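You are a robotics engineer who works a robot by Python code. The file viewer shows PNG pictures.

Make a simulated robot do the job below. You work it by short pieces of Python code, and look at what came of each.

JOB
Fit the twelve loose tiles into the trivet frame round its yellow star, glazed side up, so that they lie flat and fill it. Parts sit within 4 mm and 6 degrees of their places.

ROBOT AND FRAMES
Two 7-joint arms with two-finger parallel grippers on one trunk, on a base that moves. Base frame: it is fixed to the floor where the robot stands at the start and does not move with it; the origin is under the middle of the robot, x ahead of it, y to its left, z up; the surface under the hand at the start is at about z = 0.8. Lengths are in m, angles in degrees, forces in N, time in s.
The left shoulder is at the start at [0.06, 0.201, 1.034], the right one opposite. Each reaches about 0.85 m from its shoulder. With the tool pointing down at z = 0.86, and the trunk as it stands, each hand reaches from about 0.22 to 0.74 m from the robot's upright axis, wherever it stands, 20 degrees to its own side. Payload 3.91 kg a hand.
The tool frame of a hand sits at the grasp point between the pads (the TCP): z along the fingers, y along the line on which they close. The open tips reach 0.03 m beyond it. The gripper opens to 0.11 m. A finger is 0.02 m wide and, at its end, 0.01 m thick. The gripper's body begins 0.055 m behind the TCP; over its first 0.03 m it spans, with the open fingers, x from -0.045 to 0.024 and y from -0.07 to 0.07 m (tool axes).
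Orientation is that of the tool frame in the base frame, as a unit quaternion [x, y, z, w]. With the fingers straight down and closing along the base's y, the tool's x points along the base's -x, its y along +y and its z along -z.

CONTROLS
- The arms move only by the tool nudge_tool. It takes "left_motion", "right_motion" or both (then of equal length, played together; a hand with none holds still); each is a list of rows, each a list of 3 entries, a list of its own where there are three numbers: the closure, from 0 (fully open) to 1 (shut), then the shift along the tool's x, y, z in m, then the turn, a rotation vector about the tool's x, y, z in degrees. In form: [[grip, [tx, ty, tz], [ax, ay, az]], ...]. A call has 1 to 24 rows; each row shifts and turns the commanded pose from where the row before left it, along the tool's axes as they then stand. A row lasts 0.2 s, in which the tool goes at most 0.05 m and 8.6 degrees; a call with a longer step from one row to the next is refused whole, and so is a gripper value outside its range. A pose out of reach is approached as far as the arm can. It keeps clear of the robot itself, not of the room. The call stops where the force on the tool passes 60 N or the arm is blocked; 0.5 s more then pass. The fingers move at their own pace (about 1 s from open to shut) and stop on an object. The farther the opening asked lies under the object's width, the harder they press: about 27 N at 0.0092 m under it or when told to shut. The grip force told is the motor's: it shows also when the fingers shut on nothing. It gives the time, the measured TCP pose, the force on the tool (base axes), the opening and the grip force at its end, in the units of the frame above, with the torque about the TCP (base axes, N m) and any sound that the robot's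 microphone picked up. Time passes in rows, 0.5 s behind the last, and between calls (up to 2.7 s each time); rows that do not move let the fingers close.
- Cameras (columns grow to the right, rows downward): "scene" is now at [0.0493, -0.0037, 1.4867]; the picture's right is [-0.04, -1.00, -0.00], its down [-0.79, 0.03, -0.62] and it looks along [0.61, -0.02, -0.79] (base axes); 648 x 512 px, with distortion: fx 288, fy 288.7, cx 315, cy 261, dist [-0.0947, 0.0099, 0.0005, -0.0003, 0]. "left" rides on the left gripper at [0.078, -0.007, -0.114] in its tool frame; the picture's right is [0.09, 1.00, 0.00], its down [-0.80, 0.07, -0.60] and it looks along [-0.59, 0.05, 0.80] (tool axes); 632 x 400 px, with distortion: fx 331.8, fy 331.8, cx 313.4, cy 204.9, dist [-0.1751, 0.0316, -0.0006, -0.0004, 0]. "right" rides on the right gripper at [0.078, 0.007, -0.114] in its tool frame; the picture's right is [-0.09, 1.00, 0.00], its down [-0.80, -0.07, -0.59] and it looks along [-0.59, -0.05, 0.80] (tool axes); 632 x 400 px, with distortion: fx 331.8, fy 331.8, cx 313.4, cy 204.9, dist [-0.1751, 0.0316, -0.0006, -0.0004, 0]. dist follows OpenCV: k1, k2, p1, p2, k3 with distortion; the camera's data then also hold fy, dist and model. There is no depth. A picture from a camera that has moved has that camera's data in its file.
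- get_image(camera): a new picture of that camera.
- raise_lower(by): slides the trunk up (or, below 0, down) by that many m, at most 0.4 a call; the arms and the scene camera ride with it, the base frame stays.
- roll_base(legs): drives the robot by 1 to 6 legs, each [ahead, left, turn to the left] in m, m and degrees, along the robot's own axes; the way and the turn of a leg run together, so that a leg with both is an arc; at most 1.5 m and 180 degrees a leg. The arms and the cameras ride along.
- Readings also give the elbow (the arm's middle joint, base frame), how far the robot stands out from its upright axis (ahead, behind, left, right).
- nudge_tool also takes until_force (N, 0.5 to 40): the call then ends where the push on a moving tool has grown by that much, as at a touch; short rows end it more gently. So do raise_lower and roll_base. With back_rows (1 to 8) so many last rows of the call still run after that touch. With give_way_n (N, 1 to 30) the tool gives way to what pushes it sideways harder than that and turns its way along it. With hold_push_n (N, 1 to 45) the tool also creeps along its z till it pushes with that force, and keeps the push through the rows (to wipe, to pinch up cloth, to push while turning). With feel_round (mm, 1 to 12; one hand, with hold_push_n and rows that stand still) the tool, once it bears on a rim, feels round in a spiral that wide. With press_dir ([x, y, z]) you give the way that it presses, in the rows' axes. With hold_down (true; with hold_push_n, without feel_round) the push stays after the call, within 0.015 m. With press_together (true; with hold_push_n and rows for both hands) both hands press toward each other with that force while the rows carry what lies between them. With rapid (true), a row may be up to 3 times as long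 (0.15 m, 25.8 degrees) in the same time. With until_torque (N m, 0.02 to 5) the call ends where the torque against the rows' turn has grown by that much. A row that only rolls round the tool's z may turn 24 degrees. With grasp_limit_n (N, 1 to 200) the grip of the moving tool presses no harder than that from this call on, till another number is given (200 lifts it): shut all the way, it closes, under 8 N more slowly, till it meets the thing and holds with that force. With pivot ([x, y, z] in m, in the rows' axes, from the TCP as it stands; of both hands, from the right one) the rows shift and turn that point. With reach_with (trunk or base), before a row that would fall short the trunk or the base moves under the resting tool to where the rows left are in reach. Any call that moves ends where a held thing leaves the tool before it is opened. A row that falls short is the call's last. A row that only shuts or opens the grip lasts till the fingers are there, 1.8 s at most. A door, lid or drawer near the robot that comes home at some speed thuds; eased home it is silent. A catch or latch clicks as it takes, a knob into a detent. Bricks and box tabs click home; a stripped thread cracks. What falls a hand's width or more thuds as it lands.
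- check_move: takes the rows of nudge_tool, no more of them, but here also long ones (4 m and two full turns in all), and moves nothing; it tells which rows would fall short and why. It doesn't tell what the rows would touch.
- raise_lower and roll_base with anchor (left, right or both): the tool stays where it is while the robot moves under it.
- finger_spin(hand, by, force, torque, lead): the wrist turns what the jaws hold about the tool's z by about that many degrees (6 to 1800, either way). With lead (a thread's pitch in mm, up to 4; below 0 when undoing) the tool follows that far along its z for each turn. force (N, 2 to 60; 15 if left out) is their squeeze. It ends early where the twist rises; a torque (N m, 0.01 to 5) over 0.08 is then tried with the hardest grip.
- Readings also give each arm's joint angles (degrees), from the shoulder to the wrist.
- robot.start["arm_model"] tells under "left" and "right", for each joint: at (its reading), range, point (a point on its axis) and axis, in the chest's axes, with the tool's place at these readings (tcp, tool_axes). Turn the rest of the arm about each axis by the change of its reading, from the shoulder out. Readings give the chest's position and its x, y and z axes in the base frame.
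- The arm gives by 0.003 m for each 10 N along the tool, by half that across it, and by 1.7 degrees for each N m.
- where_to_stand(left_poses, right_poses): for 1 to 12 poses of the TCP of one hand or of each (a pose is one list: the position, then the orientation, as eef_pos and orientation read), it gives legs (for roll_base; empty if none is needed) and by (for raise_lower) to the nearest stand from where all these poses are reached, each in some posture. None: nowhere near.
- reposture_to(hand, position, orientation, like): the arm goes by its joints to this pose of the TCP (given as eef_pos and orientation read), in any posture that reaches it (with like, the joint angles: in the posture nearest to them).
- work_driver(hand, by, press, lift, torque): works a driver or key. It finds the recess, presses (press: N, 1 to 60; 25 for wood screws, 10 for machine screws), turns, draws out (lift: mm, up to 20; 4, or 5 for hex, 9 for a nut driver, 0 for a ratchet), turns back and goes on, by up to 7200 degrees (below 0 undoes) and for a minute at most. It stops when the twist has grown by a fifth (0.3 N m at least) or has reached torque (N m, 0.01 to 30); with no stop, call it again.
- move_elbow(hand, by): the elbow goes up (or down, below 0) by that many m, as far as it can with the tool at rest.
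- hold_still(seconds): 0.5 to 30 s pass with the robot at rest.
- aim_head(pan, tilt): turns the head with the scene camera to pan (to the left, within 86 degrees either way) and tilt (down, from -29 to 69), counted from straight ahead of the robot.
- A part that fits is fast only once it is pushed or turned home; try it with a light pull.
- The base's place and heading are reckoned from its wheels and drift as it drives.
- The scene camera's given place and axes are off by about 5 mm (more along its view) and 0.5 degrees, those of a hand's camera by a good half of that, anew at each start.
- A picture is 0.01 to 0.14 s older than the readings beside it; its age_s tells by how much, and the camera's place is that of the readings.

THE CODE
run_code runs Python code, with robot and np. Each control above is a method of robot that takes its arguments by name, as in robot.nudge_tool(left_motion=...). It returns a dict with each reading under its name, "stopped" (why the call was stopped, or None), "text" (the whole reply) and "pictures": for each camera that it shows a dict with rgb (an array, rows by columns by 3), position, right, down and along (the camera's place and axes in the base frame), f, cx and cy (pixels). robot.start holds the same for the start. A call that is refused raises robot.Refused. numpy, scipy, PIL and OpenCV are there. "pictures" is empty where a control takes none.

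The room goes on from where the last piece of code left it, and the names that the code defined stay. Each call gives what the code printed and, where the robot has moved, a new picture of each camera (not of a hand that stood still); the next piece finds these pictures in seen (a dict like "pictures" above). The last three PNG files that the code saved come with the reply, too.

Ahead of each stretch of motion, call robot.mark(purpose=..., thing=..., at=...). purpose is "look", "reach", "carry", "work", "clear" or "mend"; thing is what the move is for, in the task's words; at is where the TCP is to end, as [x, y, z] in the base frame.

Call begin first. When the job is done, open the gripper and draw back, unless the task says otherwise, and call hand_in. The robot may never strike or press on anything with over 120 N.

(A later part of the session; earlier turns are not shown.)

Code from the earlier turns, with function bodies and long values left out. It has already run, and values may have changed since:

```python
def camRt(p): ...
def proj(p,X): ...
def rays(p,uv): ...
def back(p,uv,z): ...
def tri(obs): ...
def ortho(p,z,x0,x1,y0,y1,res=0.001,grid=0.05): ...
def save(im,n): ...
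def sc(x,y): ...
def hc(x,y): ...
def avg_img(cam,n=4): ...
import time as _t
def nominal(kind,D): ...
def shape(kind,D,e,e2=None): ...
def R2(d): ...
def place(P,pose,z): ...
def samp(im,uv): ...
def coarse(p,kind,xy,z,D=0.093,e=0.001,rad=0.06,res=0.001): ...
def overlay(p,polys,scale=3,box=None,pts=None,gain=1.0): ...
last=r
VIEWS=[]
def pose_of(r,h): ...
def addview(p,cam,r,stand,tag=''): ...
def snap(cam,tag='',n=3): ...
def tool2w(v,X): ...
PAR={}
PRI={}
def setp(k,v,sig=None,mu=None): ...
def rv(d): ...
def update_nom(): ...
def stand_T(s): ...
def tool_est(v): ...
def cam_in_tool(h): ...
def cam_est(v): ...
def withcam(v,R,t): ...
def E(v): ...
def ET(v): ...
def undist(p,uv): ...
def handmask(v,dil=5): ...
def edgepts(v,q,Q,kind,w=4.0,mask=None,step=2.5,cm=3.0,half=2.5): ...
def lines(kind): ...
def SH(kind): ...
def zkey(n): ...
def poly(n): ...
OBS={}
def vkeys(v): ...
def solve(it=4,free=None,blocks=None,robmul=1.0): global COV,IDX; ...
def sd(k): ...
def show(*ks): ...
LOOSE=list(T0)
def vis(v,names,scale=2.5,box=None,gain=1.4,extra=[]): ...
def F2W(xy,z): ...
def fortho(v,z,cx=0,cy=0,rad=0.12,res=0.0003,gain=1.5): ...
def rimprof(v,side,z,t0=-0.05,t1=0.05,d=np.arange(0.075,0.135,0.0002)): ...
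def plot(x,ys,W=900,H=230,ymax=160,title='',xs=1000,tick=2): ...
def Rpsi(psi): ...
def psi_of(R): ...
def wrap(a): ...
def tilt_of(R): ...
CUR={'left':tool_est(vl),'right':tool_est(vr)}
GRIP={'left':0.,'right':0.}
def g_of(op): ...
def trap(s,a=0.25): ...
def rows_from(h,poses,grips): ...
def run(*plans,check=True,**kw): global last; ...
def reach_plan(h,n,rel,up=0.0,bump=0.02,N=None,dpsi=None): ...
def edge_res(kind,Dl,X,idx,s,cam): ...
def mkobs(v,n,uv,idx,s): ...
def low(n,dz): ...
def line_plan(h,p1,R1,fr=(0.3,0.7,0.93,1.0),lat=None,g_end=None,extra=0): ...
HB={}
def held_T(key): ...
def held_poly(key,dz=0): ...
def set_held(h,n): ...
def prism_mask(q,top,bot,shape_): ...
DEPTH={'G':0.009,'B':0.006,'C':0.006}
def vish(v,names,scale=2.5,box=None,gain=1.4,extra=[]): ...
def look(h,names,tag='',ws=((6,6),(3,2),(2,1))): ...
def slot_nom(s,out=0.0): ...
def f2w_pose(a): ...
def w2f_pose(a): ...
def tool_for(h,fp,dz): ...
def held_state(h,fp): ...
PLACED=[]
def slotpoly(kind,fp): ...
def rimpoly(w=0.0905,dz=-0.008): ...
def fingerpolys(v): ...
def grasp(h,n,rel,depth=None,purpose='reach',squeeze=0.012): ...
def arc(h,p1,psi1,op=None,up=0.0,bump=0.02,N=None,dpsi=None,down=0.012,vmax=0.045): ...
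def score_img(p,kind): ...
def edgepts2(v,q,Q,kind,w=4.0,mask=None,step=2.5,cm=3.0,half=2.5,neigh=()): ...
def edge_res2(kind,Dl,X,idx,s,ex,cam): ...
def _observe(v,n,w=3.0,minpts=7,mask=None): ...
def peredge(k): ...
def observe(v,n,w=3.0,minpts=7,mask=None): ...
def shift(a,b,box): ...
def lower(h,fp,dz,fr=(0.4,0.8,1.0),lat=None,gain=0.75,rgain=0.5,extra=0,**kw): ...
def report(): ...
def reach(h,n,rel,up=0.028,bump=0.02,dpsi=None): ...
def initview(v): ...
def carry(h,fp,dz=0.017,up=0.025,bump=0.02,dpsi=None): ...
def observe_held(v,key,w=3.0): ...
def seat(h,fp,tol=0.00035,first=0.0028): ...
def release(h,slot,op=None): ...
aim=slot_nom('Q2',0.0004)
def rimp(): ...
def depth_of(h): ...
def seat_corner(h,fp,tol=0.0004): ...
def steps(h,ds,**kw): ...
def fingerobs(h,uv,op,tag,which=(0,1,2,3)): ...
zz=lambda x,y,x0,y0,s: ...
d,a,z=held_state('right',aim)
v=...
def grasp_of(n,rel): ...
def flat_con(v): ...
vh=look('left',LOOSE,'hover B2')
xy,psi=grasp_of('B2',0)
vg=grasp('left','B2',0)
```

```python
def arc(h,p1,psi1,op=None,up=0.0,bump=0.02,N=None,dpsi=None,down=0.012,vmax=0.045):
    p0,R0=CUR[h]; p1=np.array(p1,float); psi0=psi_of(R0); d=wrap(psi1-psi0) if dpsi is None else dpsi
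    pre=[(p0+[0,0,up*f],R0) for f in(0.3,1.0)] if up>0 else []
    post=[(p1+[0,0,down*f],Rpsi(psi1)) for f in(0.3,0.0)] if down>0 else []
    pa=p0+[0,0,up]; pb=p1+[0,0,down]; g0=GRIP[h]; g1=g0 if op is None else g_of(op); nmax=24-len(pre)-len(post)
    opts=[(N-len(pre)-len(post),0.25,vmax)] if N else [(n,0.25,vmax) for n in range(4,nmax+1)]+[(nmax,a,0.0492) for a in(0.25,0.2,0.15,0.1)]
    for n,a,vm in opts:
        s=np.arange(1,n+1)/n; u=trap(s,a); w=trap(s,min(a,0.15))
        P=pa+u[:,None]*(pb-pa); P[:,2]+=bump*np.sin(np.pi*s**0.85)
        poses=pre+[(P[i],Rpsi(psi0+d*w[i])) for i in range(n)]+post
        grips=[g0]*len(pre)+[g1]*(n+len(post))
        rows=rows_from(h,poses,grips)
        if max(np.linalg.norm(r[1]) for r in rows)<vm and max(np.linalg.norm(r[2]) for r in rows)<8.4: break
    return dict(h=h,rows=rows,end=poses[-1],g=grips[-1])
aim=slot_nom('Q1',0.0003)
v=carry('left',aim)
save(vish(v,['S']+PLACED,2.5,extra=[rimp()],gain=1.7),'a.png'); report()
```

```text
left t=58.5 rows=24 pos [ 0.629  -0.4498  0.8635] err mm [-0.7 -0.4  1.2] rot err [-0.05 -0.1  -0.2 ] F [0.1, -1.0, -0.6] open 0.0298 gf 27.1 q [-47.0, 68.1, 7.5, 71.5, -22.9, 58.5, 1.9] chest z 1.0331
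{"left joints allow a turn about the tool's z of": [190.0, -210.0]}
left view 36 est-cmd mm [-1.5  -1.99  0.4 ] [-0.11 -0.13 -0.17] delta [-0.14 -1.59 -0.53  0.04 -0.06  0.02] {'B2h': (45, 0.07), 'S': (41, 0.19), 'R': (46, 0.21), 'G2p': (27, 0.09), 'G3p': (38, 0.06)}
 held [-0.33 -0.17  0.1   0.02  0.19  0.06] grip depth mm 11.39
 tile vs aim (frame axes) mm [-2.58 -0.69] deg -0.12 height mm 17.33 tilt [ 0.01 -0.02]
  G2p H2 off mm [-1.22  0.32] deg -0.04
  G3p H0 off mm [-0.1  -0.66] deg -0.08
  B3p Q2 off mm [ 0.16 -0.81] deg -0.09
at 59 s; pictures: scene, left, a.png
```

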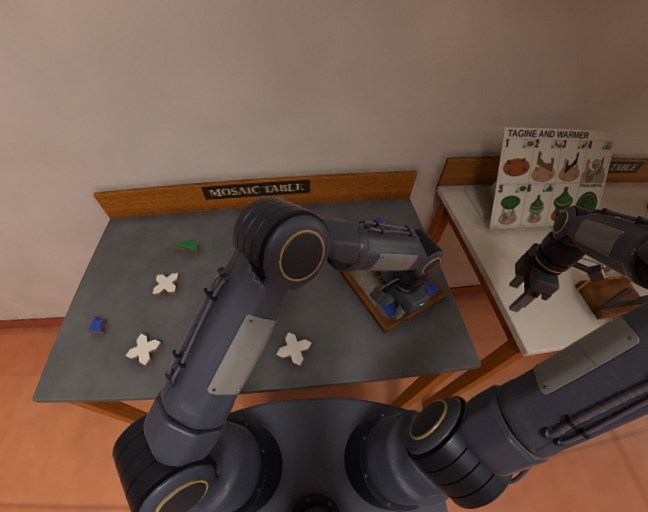

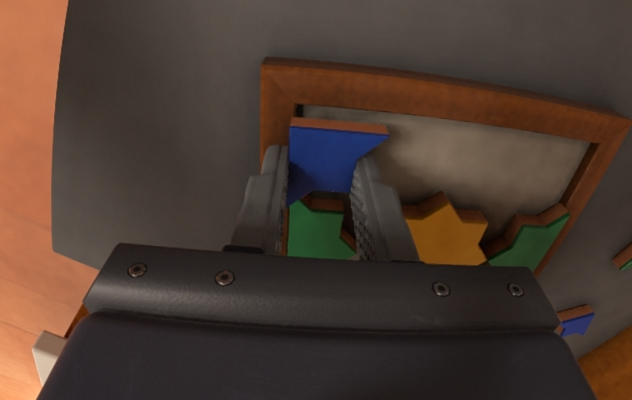

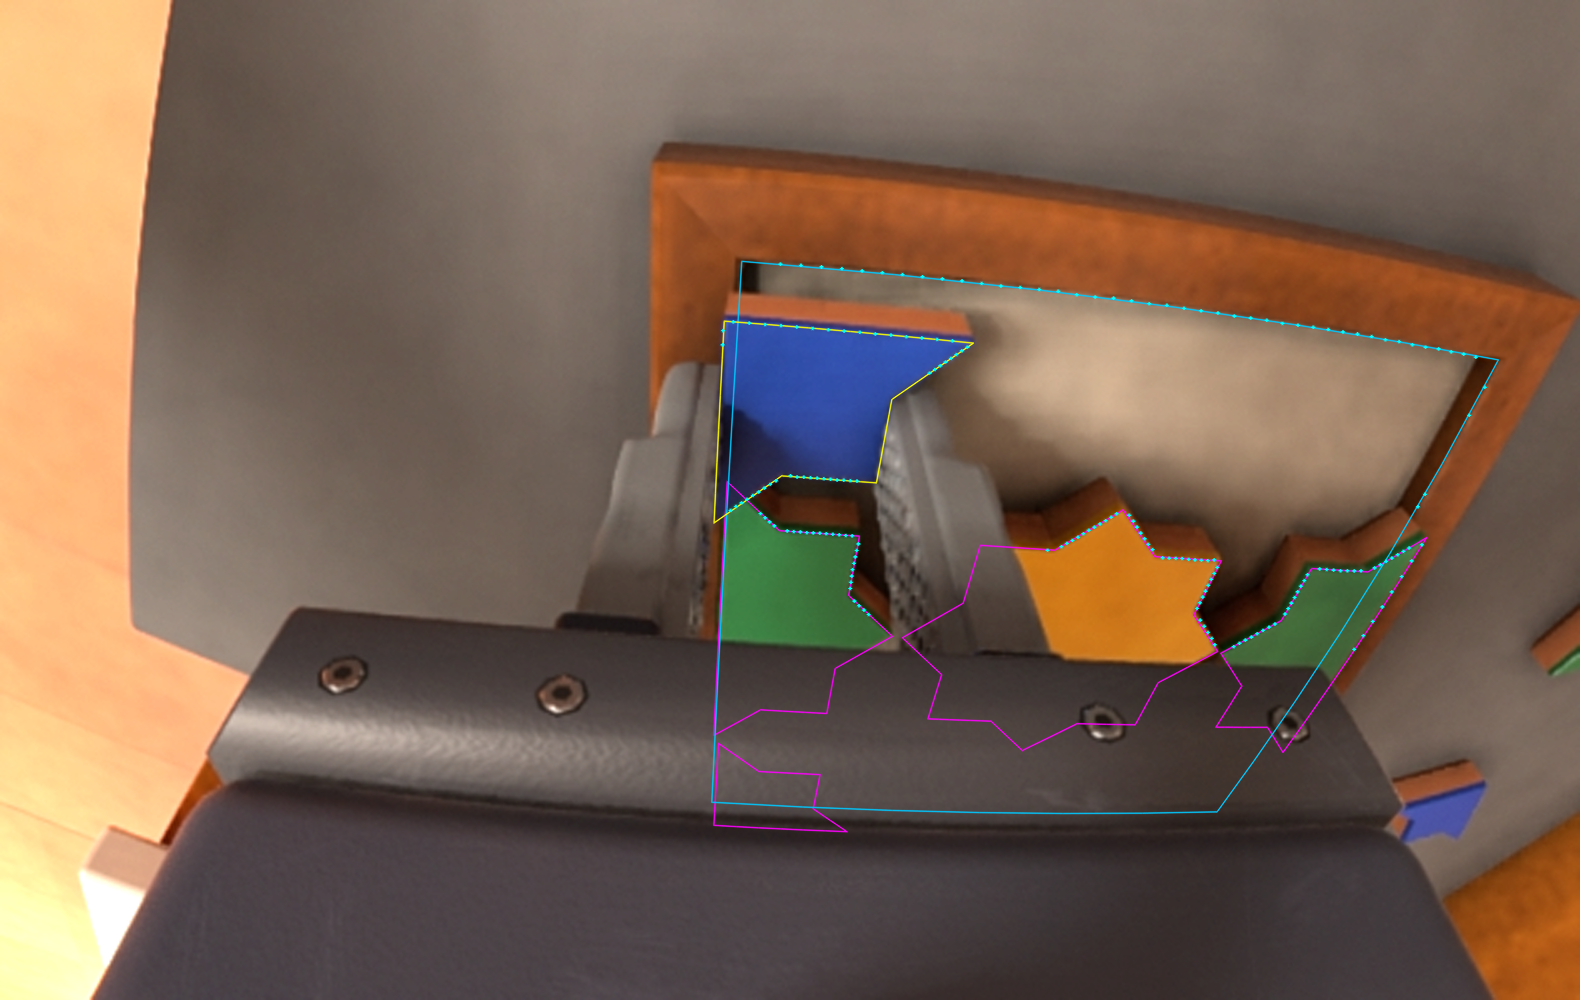

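```python
def seat_corner(h,fp,tol=0.00045):
    zf=max(depth_of(h)-0.007,0.0004)
    v=lower(h,fp,0.009,fr=(0.4,0.8,1.0),gain=0.8,extra=1)
    d,a,z=v['state']; assert np.abs(d).max()<0.002
    v=lower(h,fp,zf+0.0006,fr=(0.3,0.7,1.0),lat=(0.9,1,1),gain=0.7,extra=1)
    for i in range(2):
        d,a,z=v['state']
        if np.linalg.norm(last[h+'_wrist_force'])>4: break
        if np.abs(d).max()<tol and abs(a)<0.5: break
        v=lower(h,fp,zf+0.0003,fr=(1.0,),gain=0.7,rgain=0.0,extra=1)
    d,a,z=v['state']; v['ok']=np.abs(d).max()<tol+0.0001 and z<zf+0.0012 and np.linalg.norm(last[h+'_wrist_force'])<4
    return v
v=seat_corner('left',aim)
if v['ok']: v=release('left','Q1')
save(vish(v,['S']+PLACED,2.5,extra=[rimp()],gain=1.7),'a.png')
```

```text
left t=59.4 rows=4 pos [ 0.6306 -0.4493  0.8547] err mm [1.2 0.3 0.3] rot err [ 0.07  0.03 -0.12] F [0.8, 0.8, -0.2] open 0.0298 gf 27.1 q [-46.6, 68.9, 7.2, 71.5, -23.1, 57.6, 1.7] chest z 1.0331
{"left joints allow a turn about the tool's z of": [190.0, -210.0]}
left view 37 est-cmd mm [ 0.96 -0.01 -0.02] [ 0.06 -0.01 -0.03] delta [ 0.21 -0.71 -0.38  0.05 -0.07  0.01] {'B2h': (47, 0.07), 'S': (36, 0.12), 'R': (46, 0.2), 'G2p': (26, 0.1), 'G3p': (31, 0.06)}
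 held [-0.38 -0.17  0.16  0.01  0.2   0.04] grip depth mm 11.31
 tile vs aim (frame axes) mm [ 0.14 -0.87] deg -0.02 height mm 8.95 tilt [-0.01 -0.08]
left t=60.3 rows=4 pos [ 0.6285 -0.4492  0.8507] err mm [-1.3  0.   0.3] rot err [ 0.06  0.04 -0.11] F [0.1, -0.9, -0.2] open 0.0298 gf 26.8 q [-46.6, 69.1, 7.1, 72.0, -23.2, 56.9, 1.9] chest z 1.033
{"left joints allow a turn about the tool's z of": [190.0, -210.0]}
left view 38 est-cmd mm [-1.06  0.62 -0.34] [ 0.01  0.03 -0.07] delta [ 0.29  0.22 -0.04  0.02 -0.07  0.05] {'B2h': (45, 0.07), 'S': (33, 0.1), 'R': (37, 0.19), 'G2p': (27, 0.14), 'G3p': (29, 0.07)}
 held [-0.37 -0.17  0.17  0.    0.21  0.02] grip depth mm 11.3
 tile vs aim (frame axes) mm [-0.31  0.92] deg -0.05 height mm 4.59 tilt [ 0.02 -0.06]
left t=60.8 rows=2 pos [ 0.6298 -0.4487  0.8497] err mm [ 0.4  0.2 -0.4] rot err [ 0.05  0.01 -0.07] F [0.0, 0.4, 0.1] open 0.0298 gf 27.3 q [-46.6, 69.2, 7.1, 71.9, -23.2, 57.0, 1.9] chest z 1.0331
{"left joints allow a turn about the tool's z of": [190.0, -210.0]}
left view 39 est-cmd mm [-0.4  -0.42 -0.09] [-0.01 -0.03 -0.04] delta [-0.36 -0.78  0.55  0.03 -0.06  0.02] {'B2h': (46, 0.06), 'S': (35, 0.11), 'R': (36, 0.22), 'G2p': (27, 0.09), 'G3p': (29, 0.04)}
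 held [-0.39 -0.17  0.21  0.    0.2   0.02] grip depth mm 11.26
 tile vs aim (frame axes) mm [-0.73  0.18] deg -0.04 height mm 4.62 tilt [-0.01 -0.04]
left t=61.3 rows=2 pos [ 0.6304 -0.449   0.8507] err mm [1.  0.1 0.6] rot err [-0.04  0.09 -0.06] F [0.7, 0.8, -0.5] open 0.0298 gf 26.7 q [-46.5, 69.2, 7.1, 71.7, -23.2, 57.0, 1.8] chest z 1.033
{"left joints allow a turn about the tool's z of": [190.0, -210.0]}
left view 40 est-cmd mm [0.4  0.15 0.16] [-0.02  0.06 -0.05] delta [ 0.04  0.22 -0.55  0.05 -0.07 -0.  ] {'B2h': (46, 0.06), 'S': (34, 0.11), 'R': (36, 0.21), 'G2p': (26, 0.09), 'G3p': (29, 0.07)}
 held [-0.39 -0.17  0.22 -0.    0.21  0.01] grip depth mm 11.25
 tile vs aim (frame axes) mm [ 0.16 -0.09] deg -0.05 height mm 4.79 tilt [ 0.05 -0.03]
left t=62.3 rows=1 pos [ 0.6303 -0.4489  0.8509] err mm [0.5 0.1 0.6] rot err [ 0.02  0.14 -0.  ] F [-0.1, 0.3, 0.2] open 0.0411 gf 0.1 q [-46.5, 69.2, 7.1, 71.6, -23.2, 57.2, 1.8] chest z 1.0331
{'left_mean force': [-0.04, -0.03, -0.13], 'right_mean force': [-0.02, -0.15, 0.17], "left joints allow a turn about the tool's z of": [190.0, -210.0]}
left view 41 est-cmd mm [-0.04  0.08  0.18] [ 0.02  0.07 -0.  ] delta [ 0.07  0.19 -0.55  0.03 -0.08 -0.01] {'S': (29, 0.15), 'R': (36, 0.17), 'G2p': (34, 0.1), 'G3p': (29, 0.06), 'B2p': (76, 0.12)}
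  G2p H2 off mm [-1.24  0.25] deg 0.06
  G3p H0 off mm [-0.19 -0.68] deg -0.01
  B3p Q2 off mm [ 0.21 -0.87] deg -0.06
  B2p Q1 off mm [-0.23  0.58] deg -0.07
at 62 s; pictures: scene, left, a.png
```

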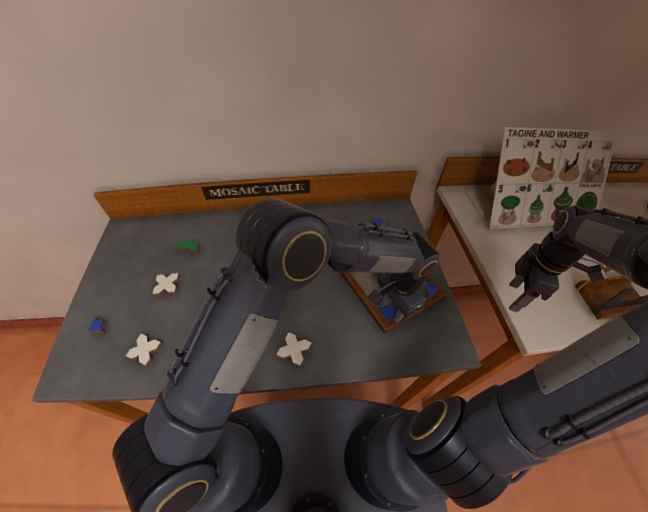

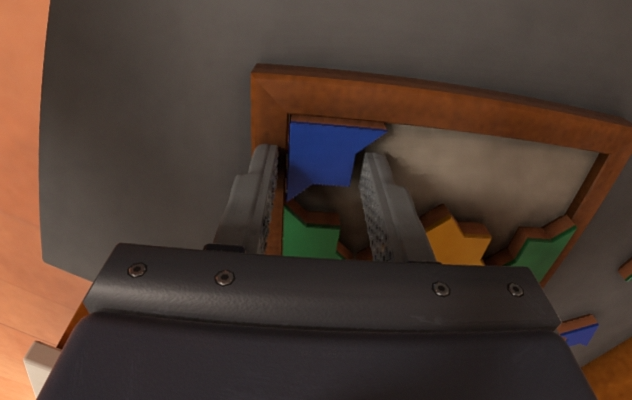

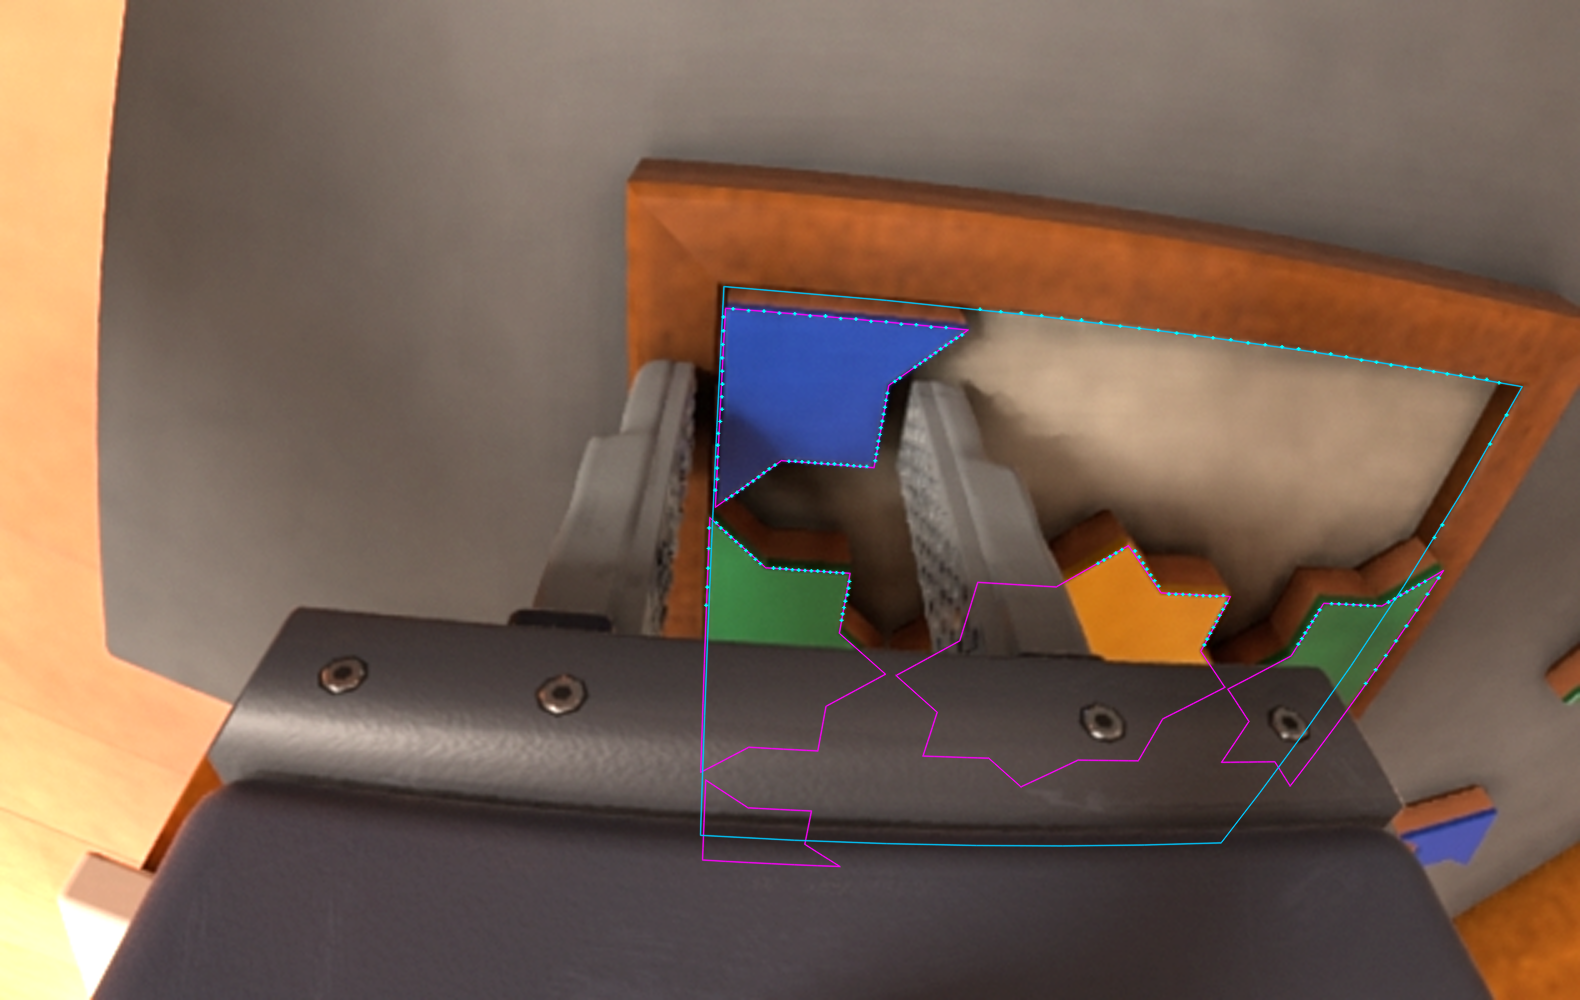

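```python
def pick(h,n,rel,depth=None,**kw):
    vh=reach(h,n,rel,**kw); o=OBS[(vh['id'],n)]
    xy,psi=grasp_of(n,rel); print('offset at hover',((CUR[h][0][:2]-xy)*1000).round(1),round(wrap(psi_of(CUR[h][1])-psi),2))
    assert len(o['uv'])>50 and np.median(abs(o['f']()))<0.3
    vg=grasp(h,n,rel,depth)
    save(np.vstack([vish(vh,[n],3,(170,50,470,250)),vish(vg,[],3,(170,50,470,250))]),'b.png')
    o=OBS[(vg['id'],n+'h')]; assert np.median(abs(o['f']()))<0.3 and last[h+'_grasp_force']>24
    return vg
t0=_t.time()
pick('left','B1',90)
aim=slot_nom('Q0',0.0003)
v=carry('left',aim)
save(vish(v,['S']+PLACED,2.5,extra=[rimp()],gain=1.7),'a.png'); report(); print(_t.time()-t0)
```

```text
left t=68.0 rows=24 pos [0.4068 0.2995 0.8675] err mm [-1.8 -0.7  0.9] rot err [-0.02  0.23  0.34] F [-0.3, -0.1, -0.5] open 0.0478 gf 0.1 q [34.1, 32.1, -17.3, 82.8, -5.6, 51.5, -48.1] chest z 1.0333
{"left joints allow a turn about the tool's z of": [140.0, -260.0]}
left view 42 est-cmd mm [-2.98  0.77  0.88] [-0.01  0.14  0.34] delta [-1.    1.17 -0.    0.02 -0.01 -0.04] {'B1': (73, 0.08)}
offset at hover [-3.1  0.9] 0.14
left t=69.8 rows=5 pos [0.409  0.2987 0.8319] err mm [ 0.3 -1.4 -1.2] rot err [-0.1  -0.13 -0.32] F [0.1, -0.3, 0.3] open 0.0299 gf 26.8 q [35.6, 36.0, -16.4, 83.1, -4.8, 47.0, -48.9] chest z 1.0333
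{"left joints allow a turn about the tool's z of": [150.0, -260.0]}
left view 43 est-cmd mm [ 0.68 -0.27 -1.03] [-0.04 -0.12 -0.3 ] delta [ 0.54  0.73  0.07 -0.   -0.    0.03] {'B1h': (50, 0.05), 'C2': (10, 0.06)}
 held [ 0.15 -0.11  0.25  0.15 -0.02 -0.12] grip depth mm 11.23
left t=75.7 rows=24 pos [ 0.7413 -0.3515  0.8617] err mm [ 1.3 -2.1 -0.4] rot err [-0.16  0.2   0.43] F [0.9, 0.5, -1.2] open 0.0299 gf 27.3 q [-35.6, 73.2, 2.2, 53.4, -19.5, 67.0, -17.5] chest z 1.0325
{"left joints allow a turn about the tool's z of": [170.0, -210.0]}
left view 44 est-cmd mm [ 2.44 -0.3  -0.41] [-0.21  0.22  0.18] delta [ 1.63  0.8   0.66 -0.13  0.03 -0.2 ] {'B1h': (40, 0.08), 'S': (49, 0.12), 'R': (31, 0.23), 'G2p': (43, 0.06), 'G3p': (19, 0.11), 'B2p': (65, 0.19)}
 held [ 0.4  -0.09 -0.19  0.01  0.14 -0.05] grip depth mm 11.73
 tile vs aim (frame axes) mm [ 1.57 -1.82] deg 0.12 height mm 16.6 tilt [0.32 0.11]
  G2p H2 off mm [-1.23  0.24] deg 0.07
  G3p H0 off mm [-0.17 -0.68] deg -0.03
  B3p Q2 off mm [ 0.23 -0.88] deg -0.06
  B2p Q1 off mm [-0.26  0.41] deg 0.01
27.8299343585968
at 76 s; pictures: scene, left, b.png, a.png
```

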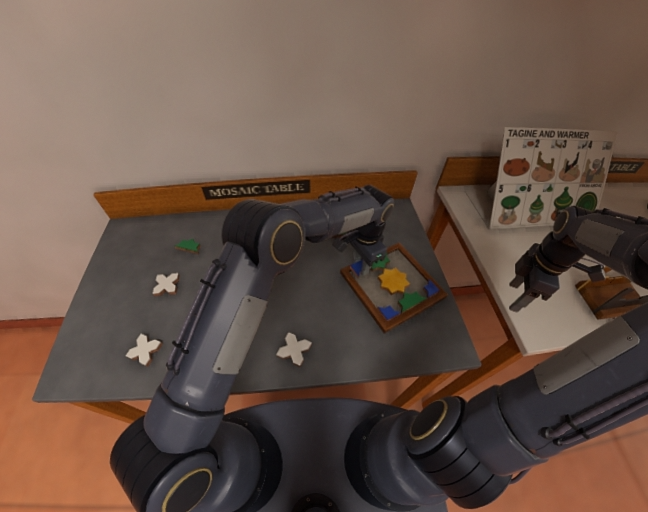

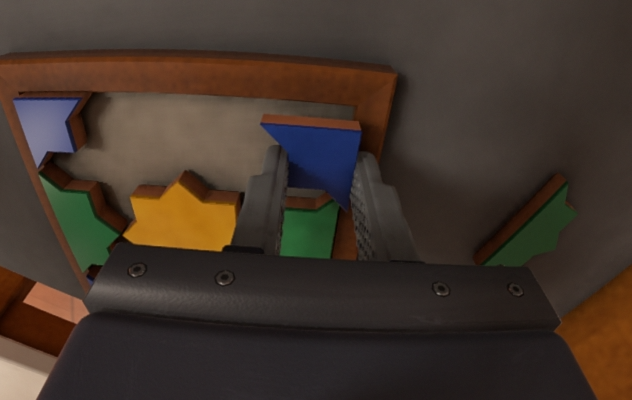

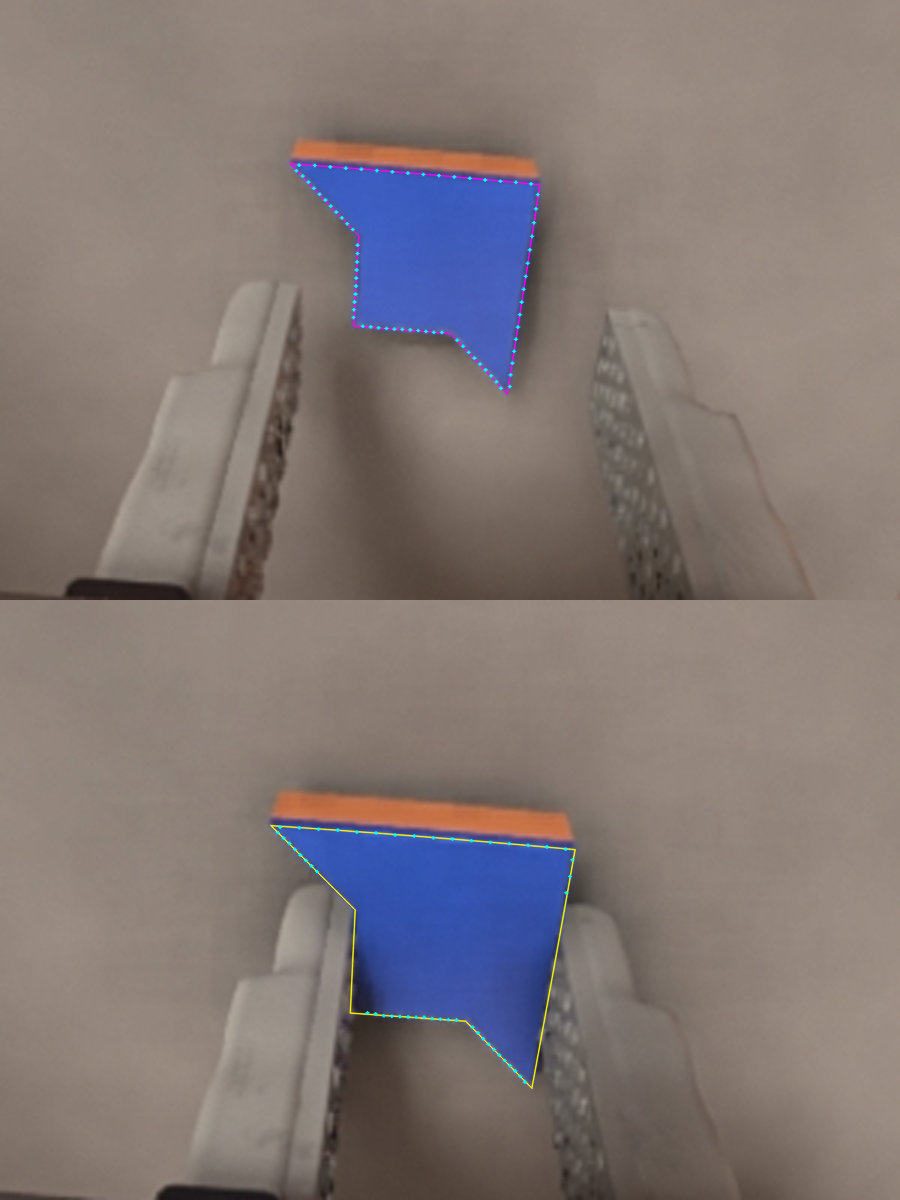

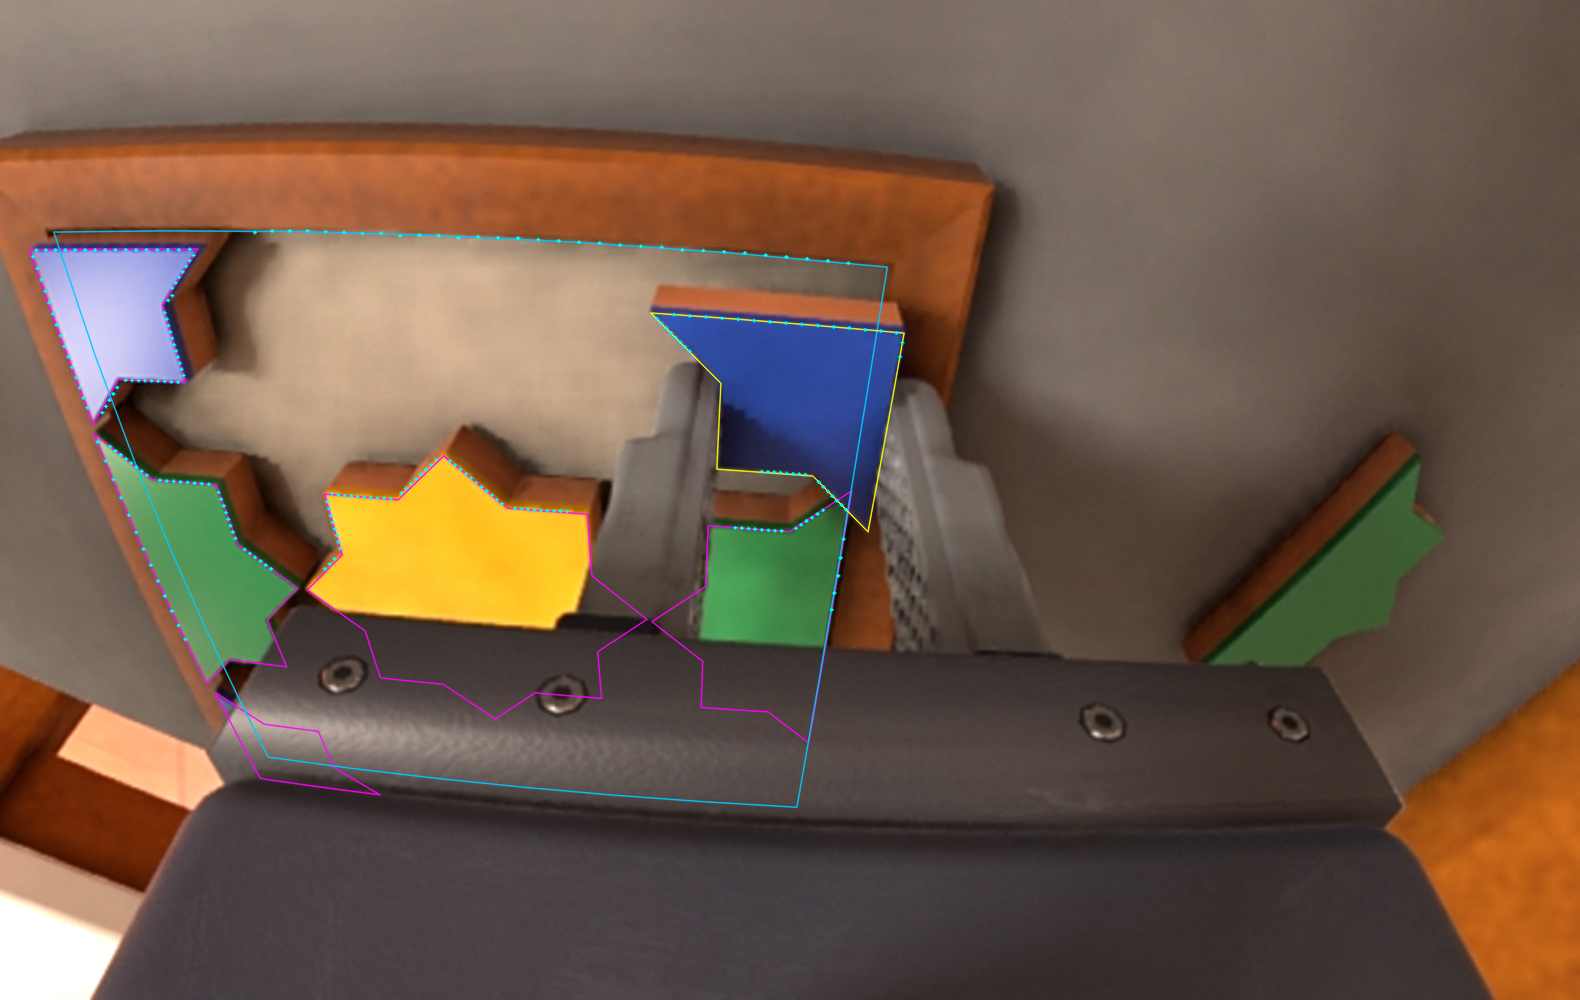

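```python
def seat_corner(h,fp,tol=0.0005):
    zf=max(depth_of(h)-0.007,0.0004); sg=np.sign(fp[:2])
    good=lambda d,a:(d*sg).min()>-0.0004 and (d*sg).max()<0.0008 and abs(a)<0.5
    v=lower(h,fp,0.009,fr=(0.4,0.8,1.0),gain=0.85,extra=1)
    d,a,z=v['state']; assert np.abs(d).max()<0.002
    v=lower(h,fp,zf+0.0004,fr=(0.3,0.7,1.0),lat=(0.9,1,1),gain=0.55,extra=1)
    for i in range(2):
        d,a,z=v['state']
        if np.linalg.norm(last[h+'_wrist_force'])>4 or good(d,a): break
        v=lower(h,fp,zf+0.0002,fr=(1.0,),gain=0.55,rgain=0.0,extra=1)
    d,a,z=v['state']; v['ok']=good(d,a) and z<0.0057 and np.linalg.norm(last[h+'_wrist_force'])<4
    return v
v=seat_corner('left',aim)
if v['ok']: v=release('left','Q0')
save(vish(v,['S']+PLACED,2.5,extra=[rimp()],gain=1.7),'a.png')
```

```text
left t=76.6 rows=4 pos [ 0.741  -0.3498  0.854 ] err mm [ 0.6 -0.3 -0.1] rot err [ 0.21 -0.21  0.24] F [0.1, 0.6, -1.0] open 0.0299 gf 27.2 q [-35.7, 73.4, 1.9, 54.4, -19.8, 65.5, -17.1] chest z 1.0325
{"left joints allow a turn about the tool's z of": [170.0, -210.0]}
left view 45 est-cmd mm [ 0.99 -0.16  0.32] [ 0.09 -0.21  0.1 ] delta [ 0.3  -0.09 -0.08 -0.11  0.07 -0.12] {'B1h': (42, 0.08), 'S': (46, 0.1), 'R': (31, 0.18), 'G2p': (38, 0.09), 'G3p': (23, 0.1), 'B2p': (62, 0.19)}
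 held [ 0.41 -0.1  -0.17  0.02  0.18 -0.02] grip depth mm 11.71
 tile vs aim (frame axes) mm [ 0.9  -1.08] deg 0.09 height mm 9.3 tilt [-0.02 -0.06]
left t=77.5 rows=4 pos [ 0.7402 -0.3495  0.8503] err mm [-0.4  0.   0.1] rot err [ 0.15 -0.    0.19] F [0.3, -0.4, 1.2] open 0.0299 gf 26.8 q [-35.6, 73.6, 1.8, 54.9, -19.9, 64.8, -16.9] chest z 1.0325
{"left joints allow a turn about the tool's z of": [170.0, -210.0]}
left view 46 est-cmd mm [-0.16 -0.11 -0.32] [ 0.04 -0.09  0.08] delta [ 0.27  0.33 -0.35 -0.08 -0.01 -0.13] {'B1h': (43, 0.05), 'S': (43, 0.12), 'R': (21, 0.14), 'G2p': (39, 0.09), 'G3p': (24, 0.12), 'B2p': (59, 0.16)}
 held [ 0.43 -0.1  -0.19  0.02  0.2  -0.02] grip depth mm 11.73
 tile vs aim (frame axes) mm [ 0.23 -0.44] deg 0.11 height mm 4.8 tilt [-0.08 -0.08]
left t=78.0 rows=2 pos [ 0.74   -0.3494  0.8503] err mm [-0.2  0.1  0.3] rot err [ 0.26  0.14 -0.34] F [-0.8, -1.0, -0.4] open 0.0299 gf 26.4 q [-35.6, 73.6, 1.9, 54.8, -20.0, 64.9, -17.4] chest z 1.0325
{"left joints allow a turn about the tool's z of": [170.0, -210.0]}
left view 47 est-cmd mm [ 0.11 -0.08 -0.19] [ 0.06  0.11 -0.45] delta [ 0.74  0.12 -0.36 -0.09  0.04 -0.04] {'B1h': (44, 0.04), 'S': (43, 0.1), 'R': (21, 0.1), 'G2p': (37, 0.09), 'G3p': (25, 0.06), 'B2p': (59, 0.13)}
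 held [ 0.44 -0.1  -0.21  0.03  0.2  -0.01] grip depth mm 11.76
 tile vs aim (frame axes) mm [ 0.18 -0.27] deg -0.41 height mm 4.78 tilt [ 0.03 -0.14]
left t=78.8 rows=1 pos [ 0.74   -0.3493  0.8504] err mm [-0.3  0.3  0.5] rot err [0.2  0.03 0.12] F [0.3, 0.1, 0.3] open 0.041 gf 0.0 q [-35.6, 73.7, 1.9, 54.7, -20.0, 65.1, -17.4] chest z 1.0325
{'left_mean force': [0.03, 0.17, -0.1], 'right_mean force': [-0.12, -0.13, 0.01], "left joints allow a turn about the tool's z of": [170.0, -210.0]}
left view 48 est-cmd mm [-0.02  0.26  0.17] [0.05 0.08 0.02] delta [ 0.66  0.24 -0.3  -0.07  0.07 -0.02] {'S': (36, 0.1), 'R': (21, 0.19), 'G2p': (37, 0.09), 'G3p': (34, 0.11), 'B2p': (60, 0.13), 'B1p': (77, 0.13)}
  G2p H2 off mm [-1.31  0.15] deg 0.13
  G3p H0 off mm [-0.11 -0.71] deg -0.11
  B3p Q2 off mm [ 0.24 -0.97] deg -0.05
  B2p Q1 off mm [-0.4   0.27] deg 0.13
  B1p Q0 off mm [0.24 0.2 ] deg -0.45
at 79 s; pictures: scene, left, a.png
```

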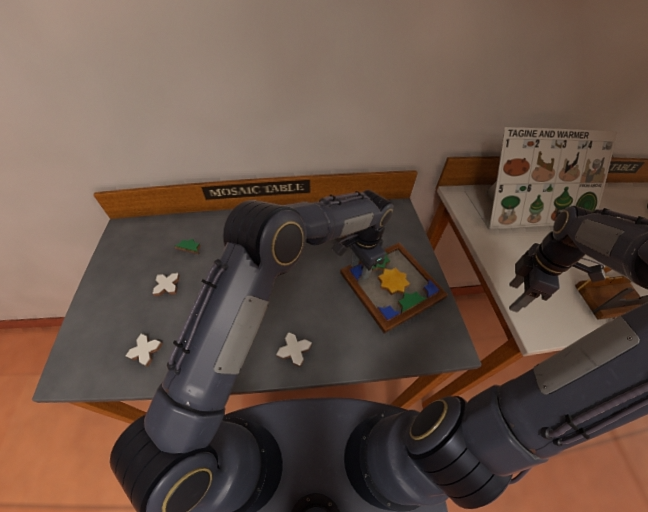

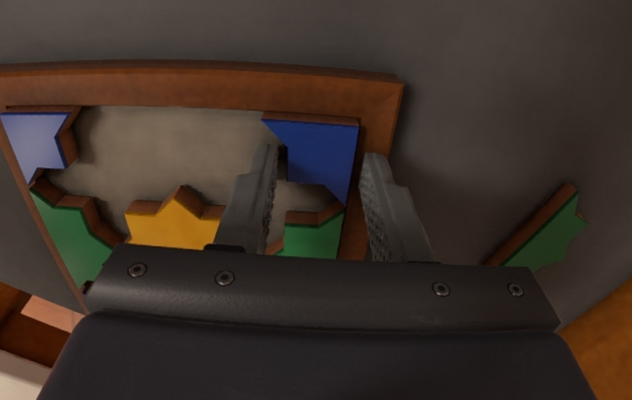

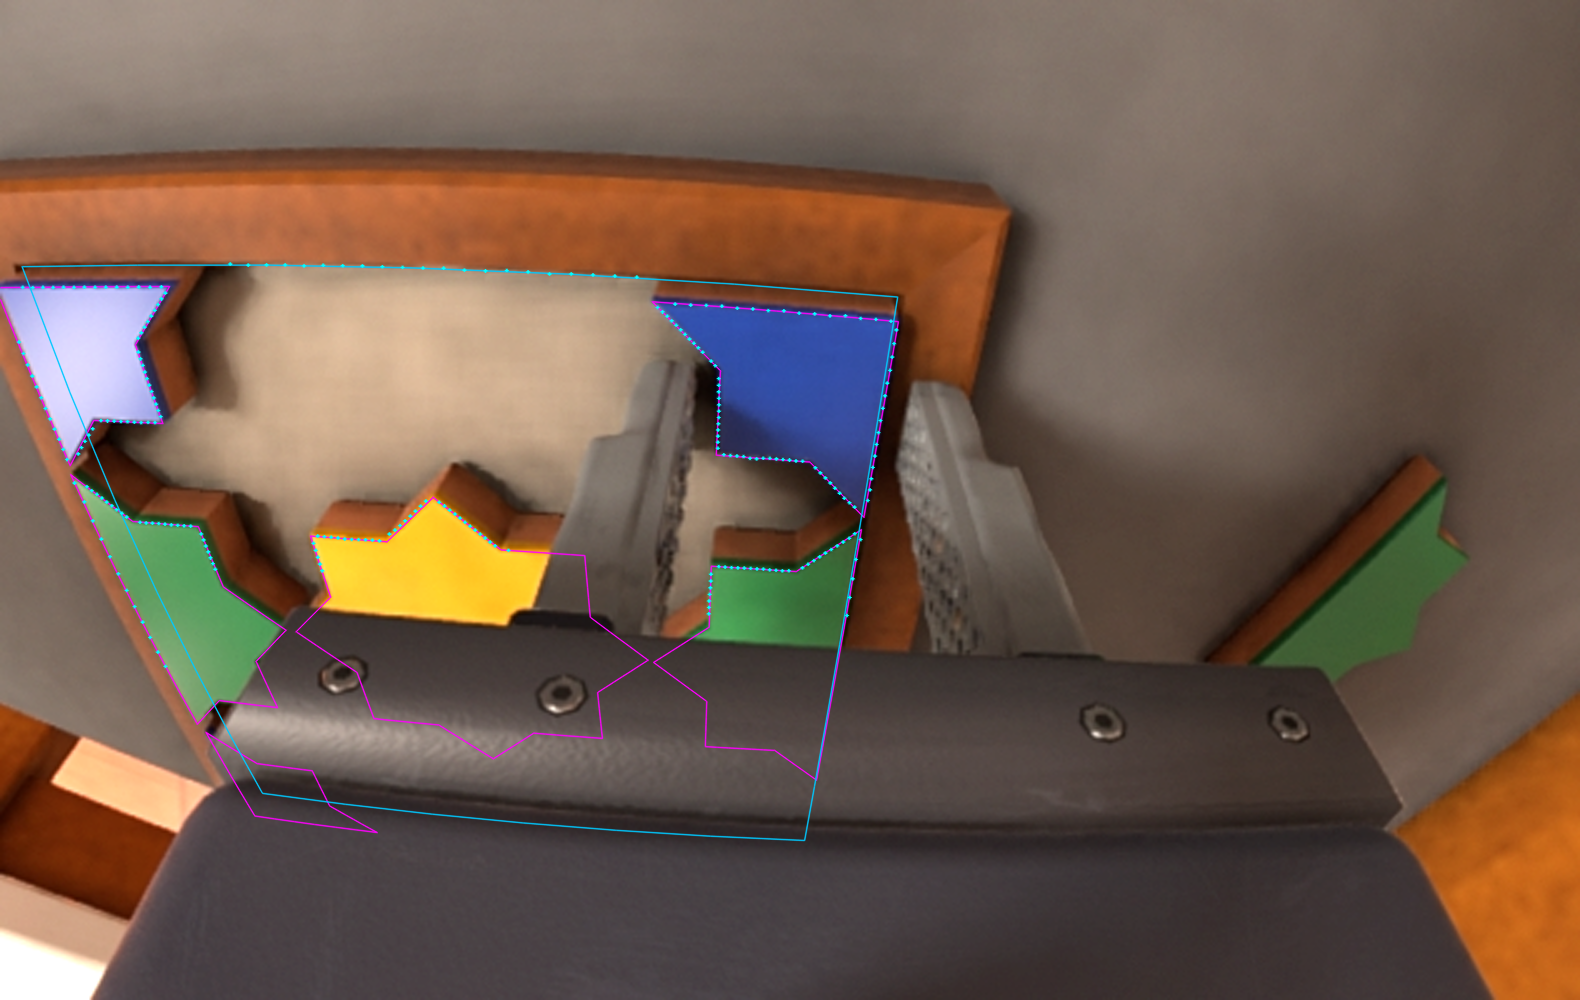

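```python
pick('left','G1',90)
aim=slot_nom('H1',0.0003)
v=carry('left',aim)
save(vish(v,['S']+PLACED,2.5,extra=[rimp()],gain=1.7),'a.png'); report()
```

```text
left t=83.6 rows=20 pos [0.7197 0.1846 0.8678] err mm [-4.  -0.2  1.2] rot err [-0.23  0.12  0.06] F [0.1, -0.2, 0.4] open 0.0798 gf 0.0 q [11.0, 63.0, -8.1, 38.1, -12.4, 74.5, -30.1] chest z 1.0325
{"left joints allow a turn about the tool's z of": [150.0, -210.0]}
left view 49 est-cmd mm [-3.64  0.29  0.95] [-0.21  0.07  0.09] delta [ 0.43  0.87 -0.49 -0.   -0.05  0.  ] {'G1': (100, 0.16)}
offset at hover [-3.6  0.4] 0.19
left t=85.4 rows=5 pos [0.7244 0.1833 0.8308] err mm [ 0.8 -1.3 -1.5] rot err [ 0.34 -0.24  0.15] F [-1.2, -0.4, -0.3] open 0.0619 gf 26.9 q [11.6, 66.4, -8.4, 37.9, -12.7, 70.6, -29.6] chest z 1.0325
{"left joints allow a turn about the tool's z of": [150.0, -210.0]}
left view 50 est-cmd mm [ 1.22 -1.59 -1.2 ] [ 0.44 -0.19  0.19] delta [0. 0. 0. 0. 0. 0.] {'G1h': (76, 0.1)}
 held [ 1.26  0.03 -0.29  0.44  0.23  0.19] grip depth mm 12.81
left t=90.9 rows=23 pos [ 0.6843 -0.3993  0.8626] err mm [-1.2  1.1  1.7] rot err [-0.26 -0.01 -0.09] F [0.2, -1.0, -0.8] open 0.0619 gf 27.5 q [-41.8, 69.1, 3.1, 65.4, -19.7, 61.0, -8.6] chest z 1.033
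{"left joints allow a turn about the tool's z of": [180.0, -210.0]}
left view 51 est-cmd mm [-2.03  1.11  2.  ] [-0.19  0.23  0.01] delta [-0.09  0.19 -0.12  0.07  0.2   0.05] {'G1h': (80, 0.14), 'S': (54, 0.16), 'R': (22, 0.32), 'G2p': (16, 0.13), 'B2p': (68, 0.16), 'B1p': (59, 0.12)}
 held [ 1.36  0.03 -0.41  0.35  0.28  0.1 ] grip depth mm 12.95
 tile vs aim (frame axes) mm [-0.97  2.32] deg 0.06 height mm 19.07 tilt [0.68 0.22]
  G2p H2 off mm [-1.32  0.15] deg 0.12
  G3p H0 off mm [-0.1 -0.7] deg -0.1
  B3p Q2 off mm [ 0.22 -0.98] deg -0.05
  B2p Q1 off mm [-0.38  0.3 ] deg 0.13
  B1p Q0 off mm [0.16 0.25] deg -0.45
at 91 s; pictures: scene, left, b.png, a.png
```

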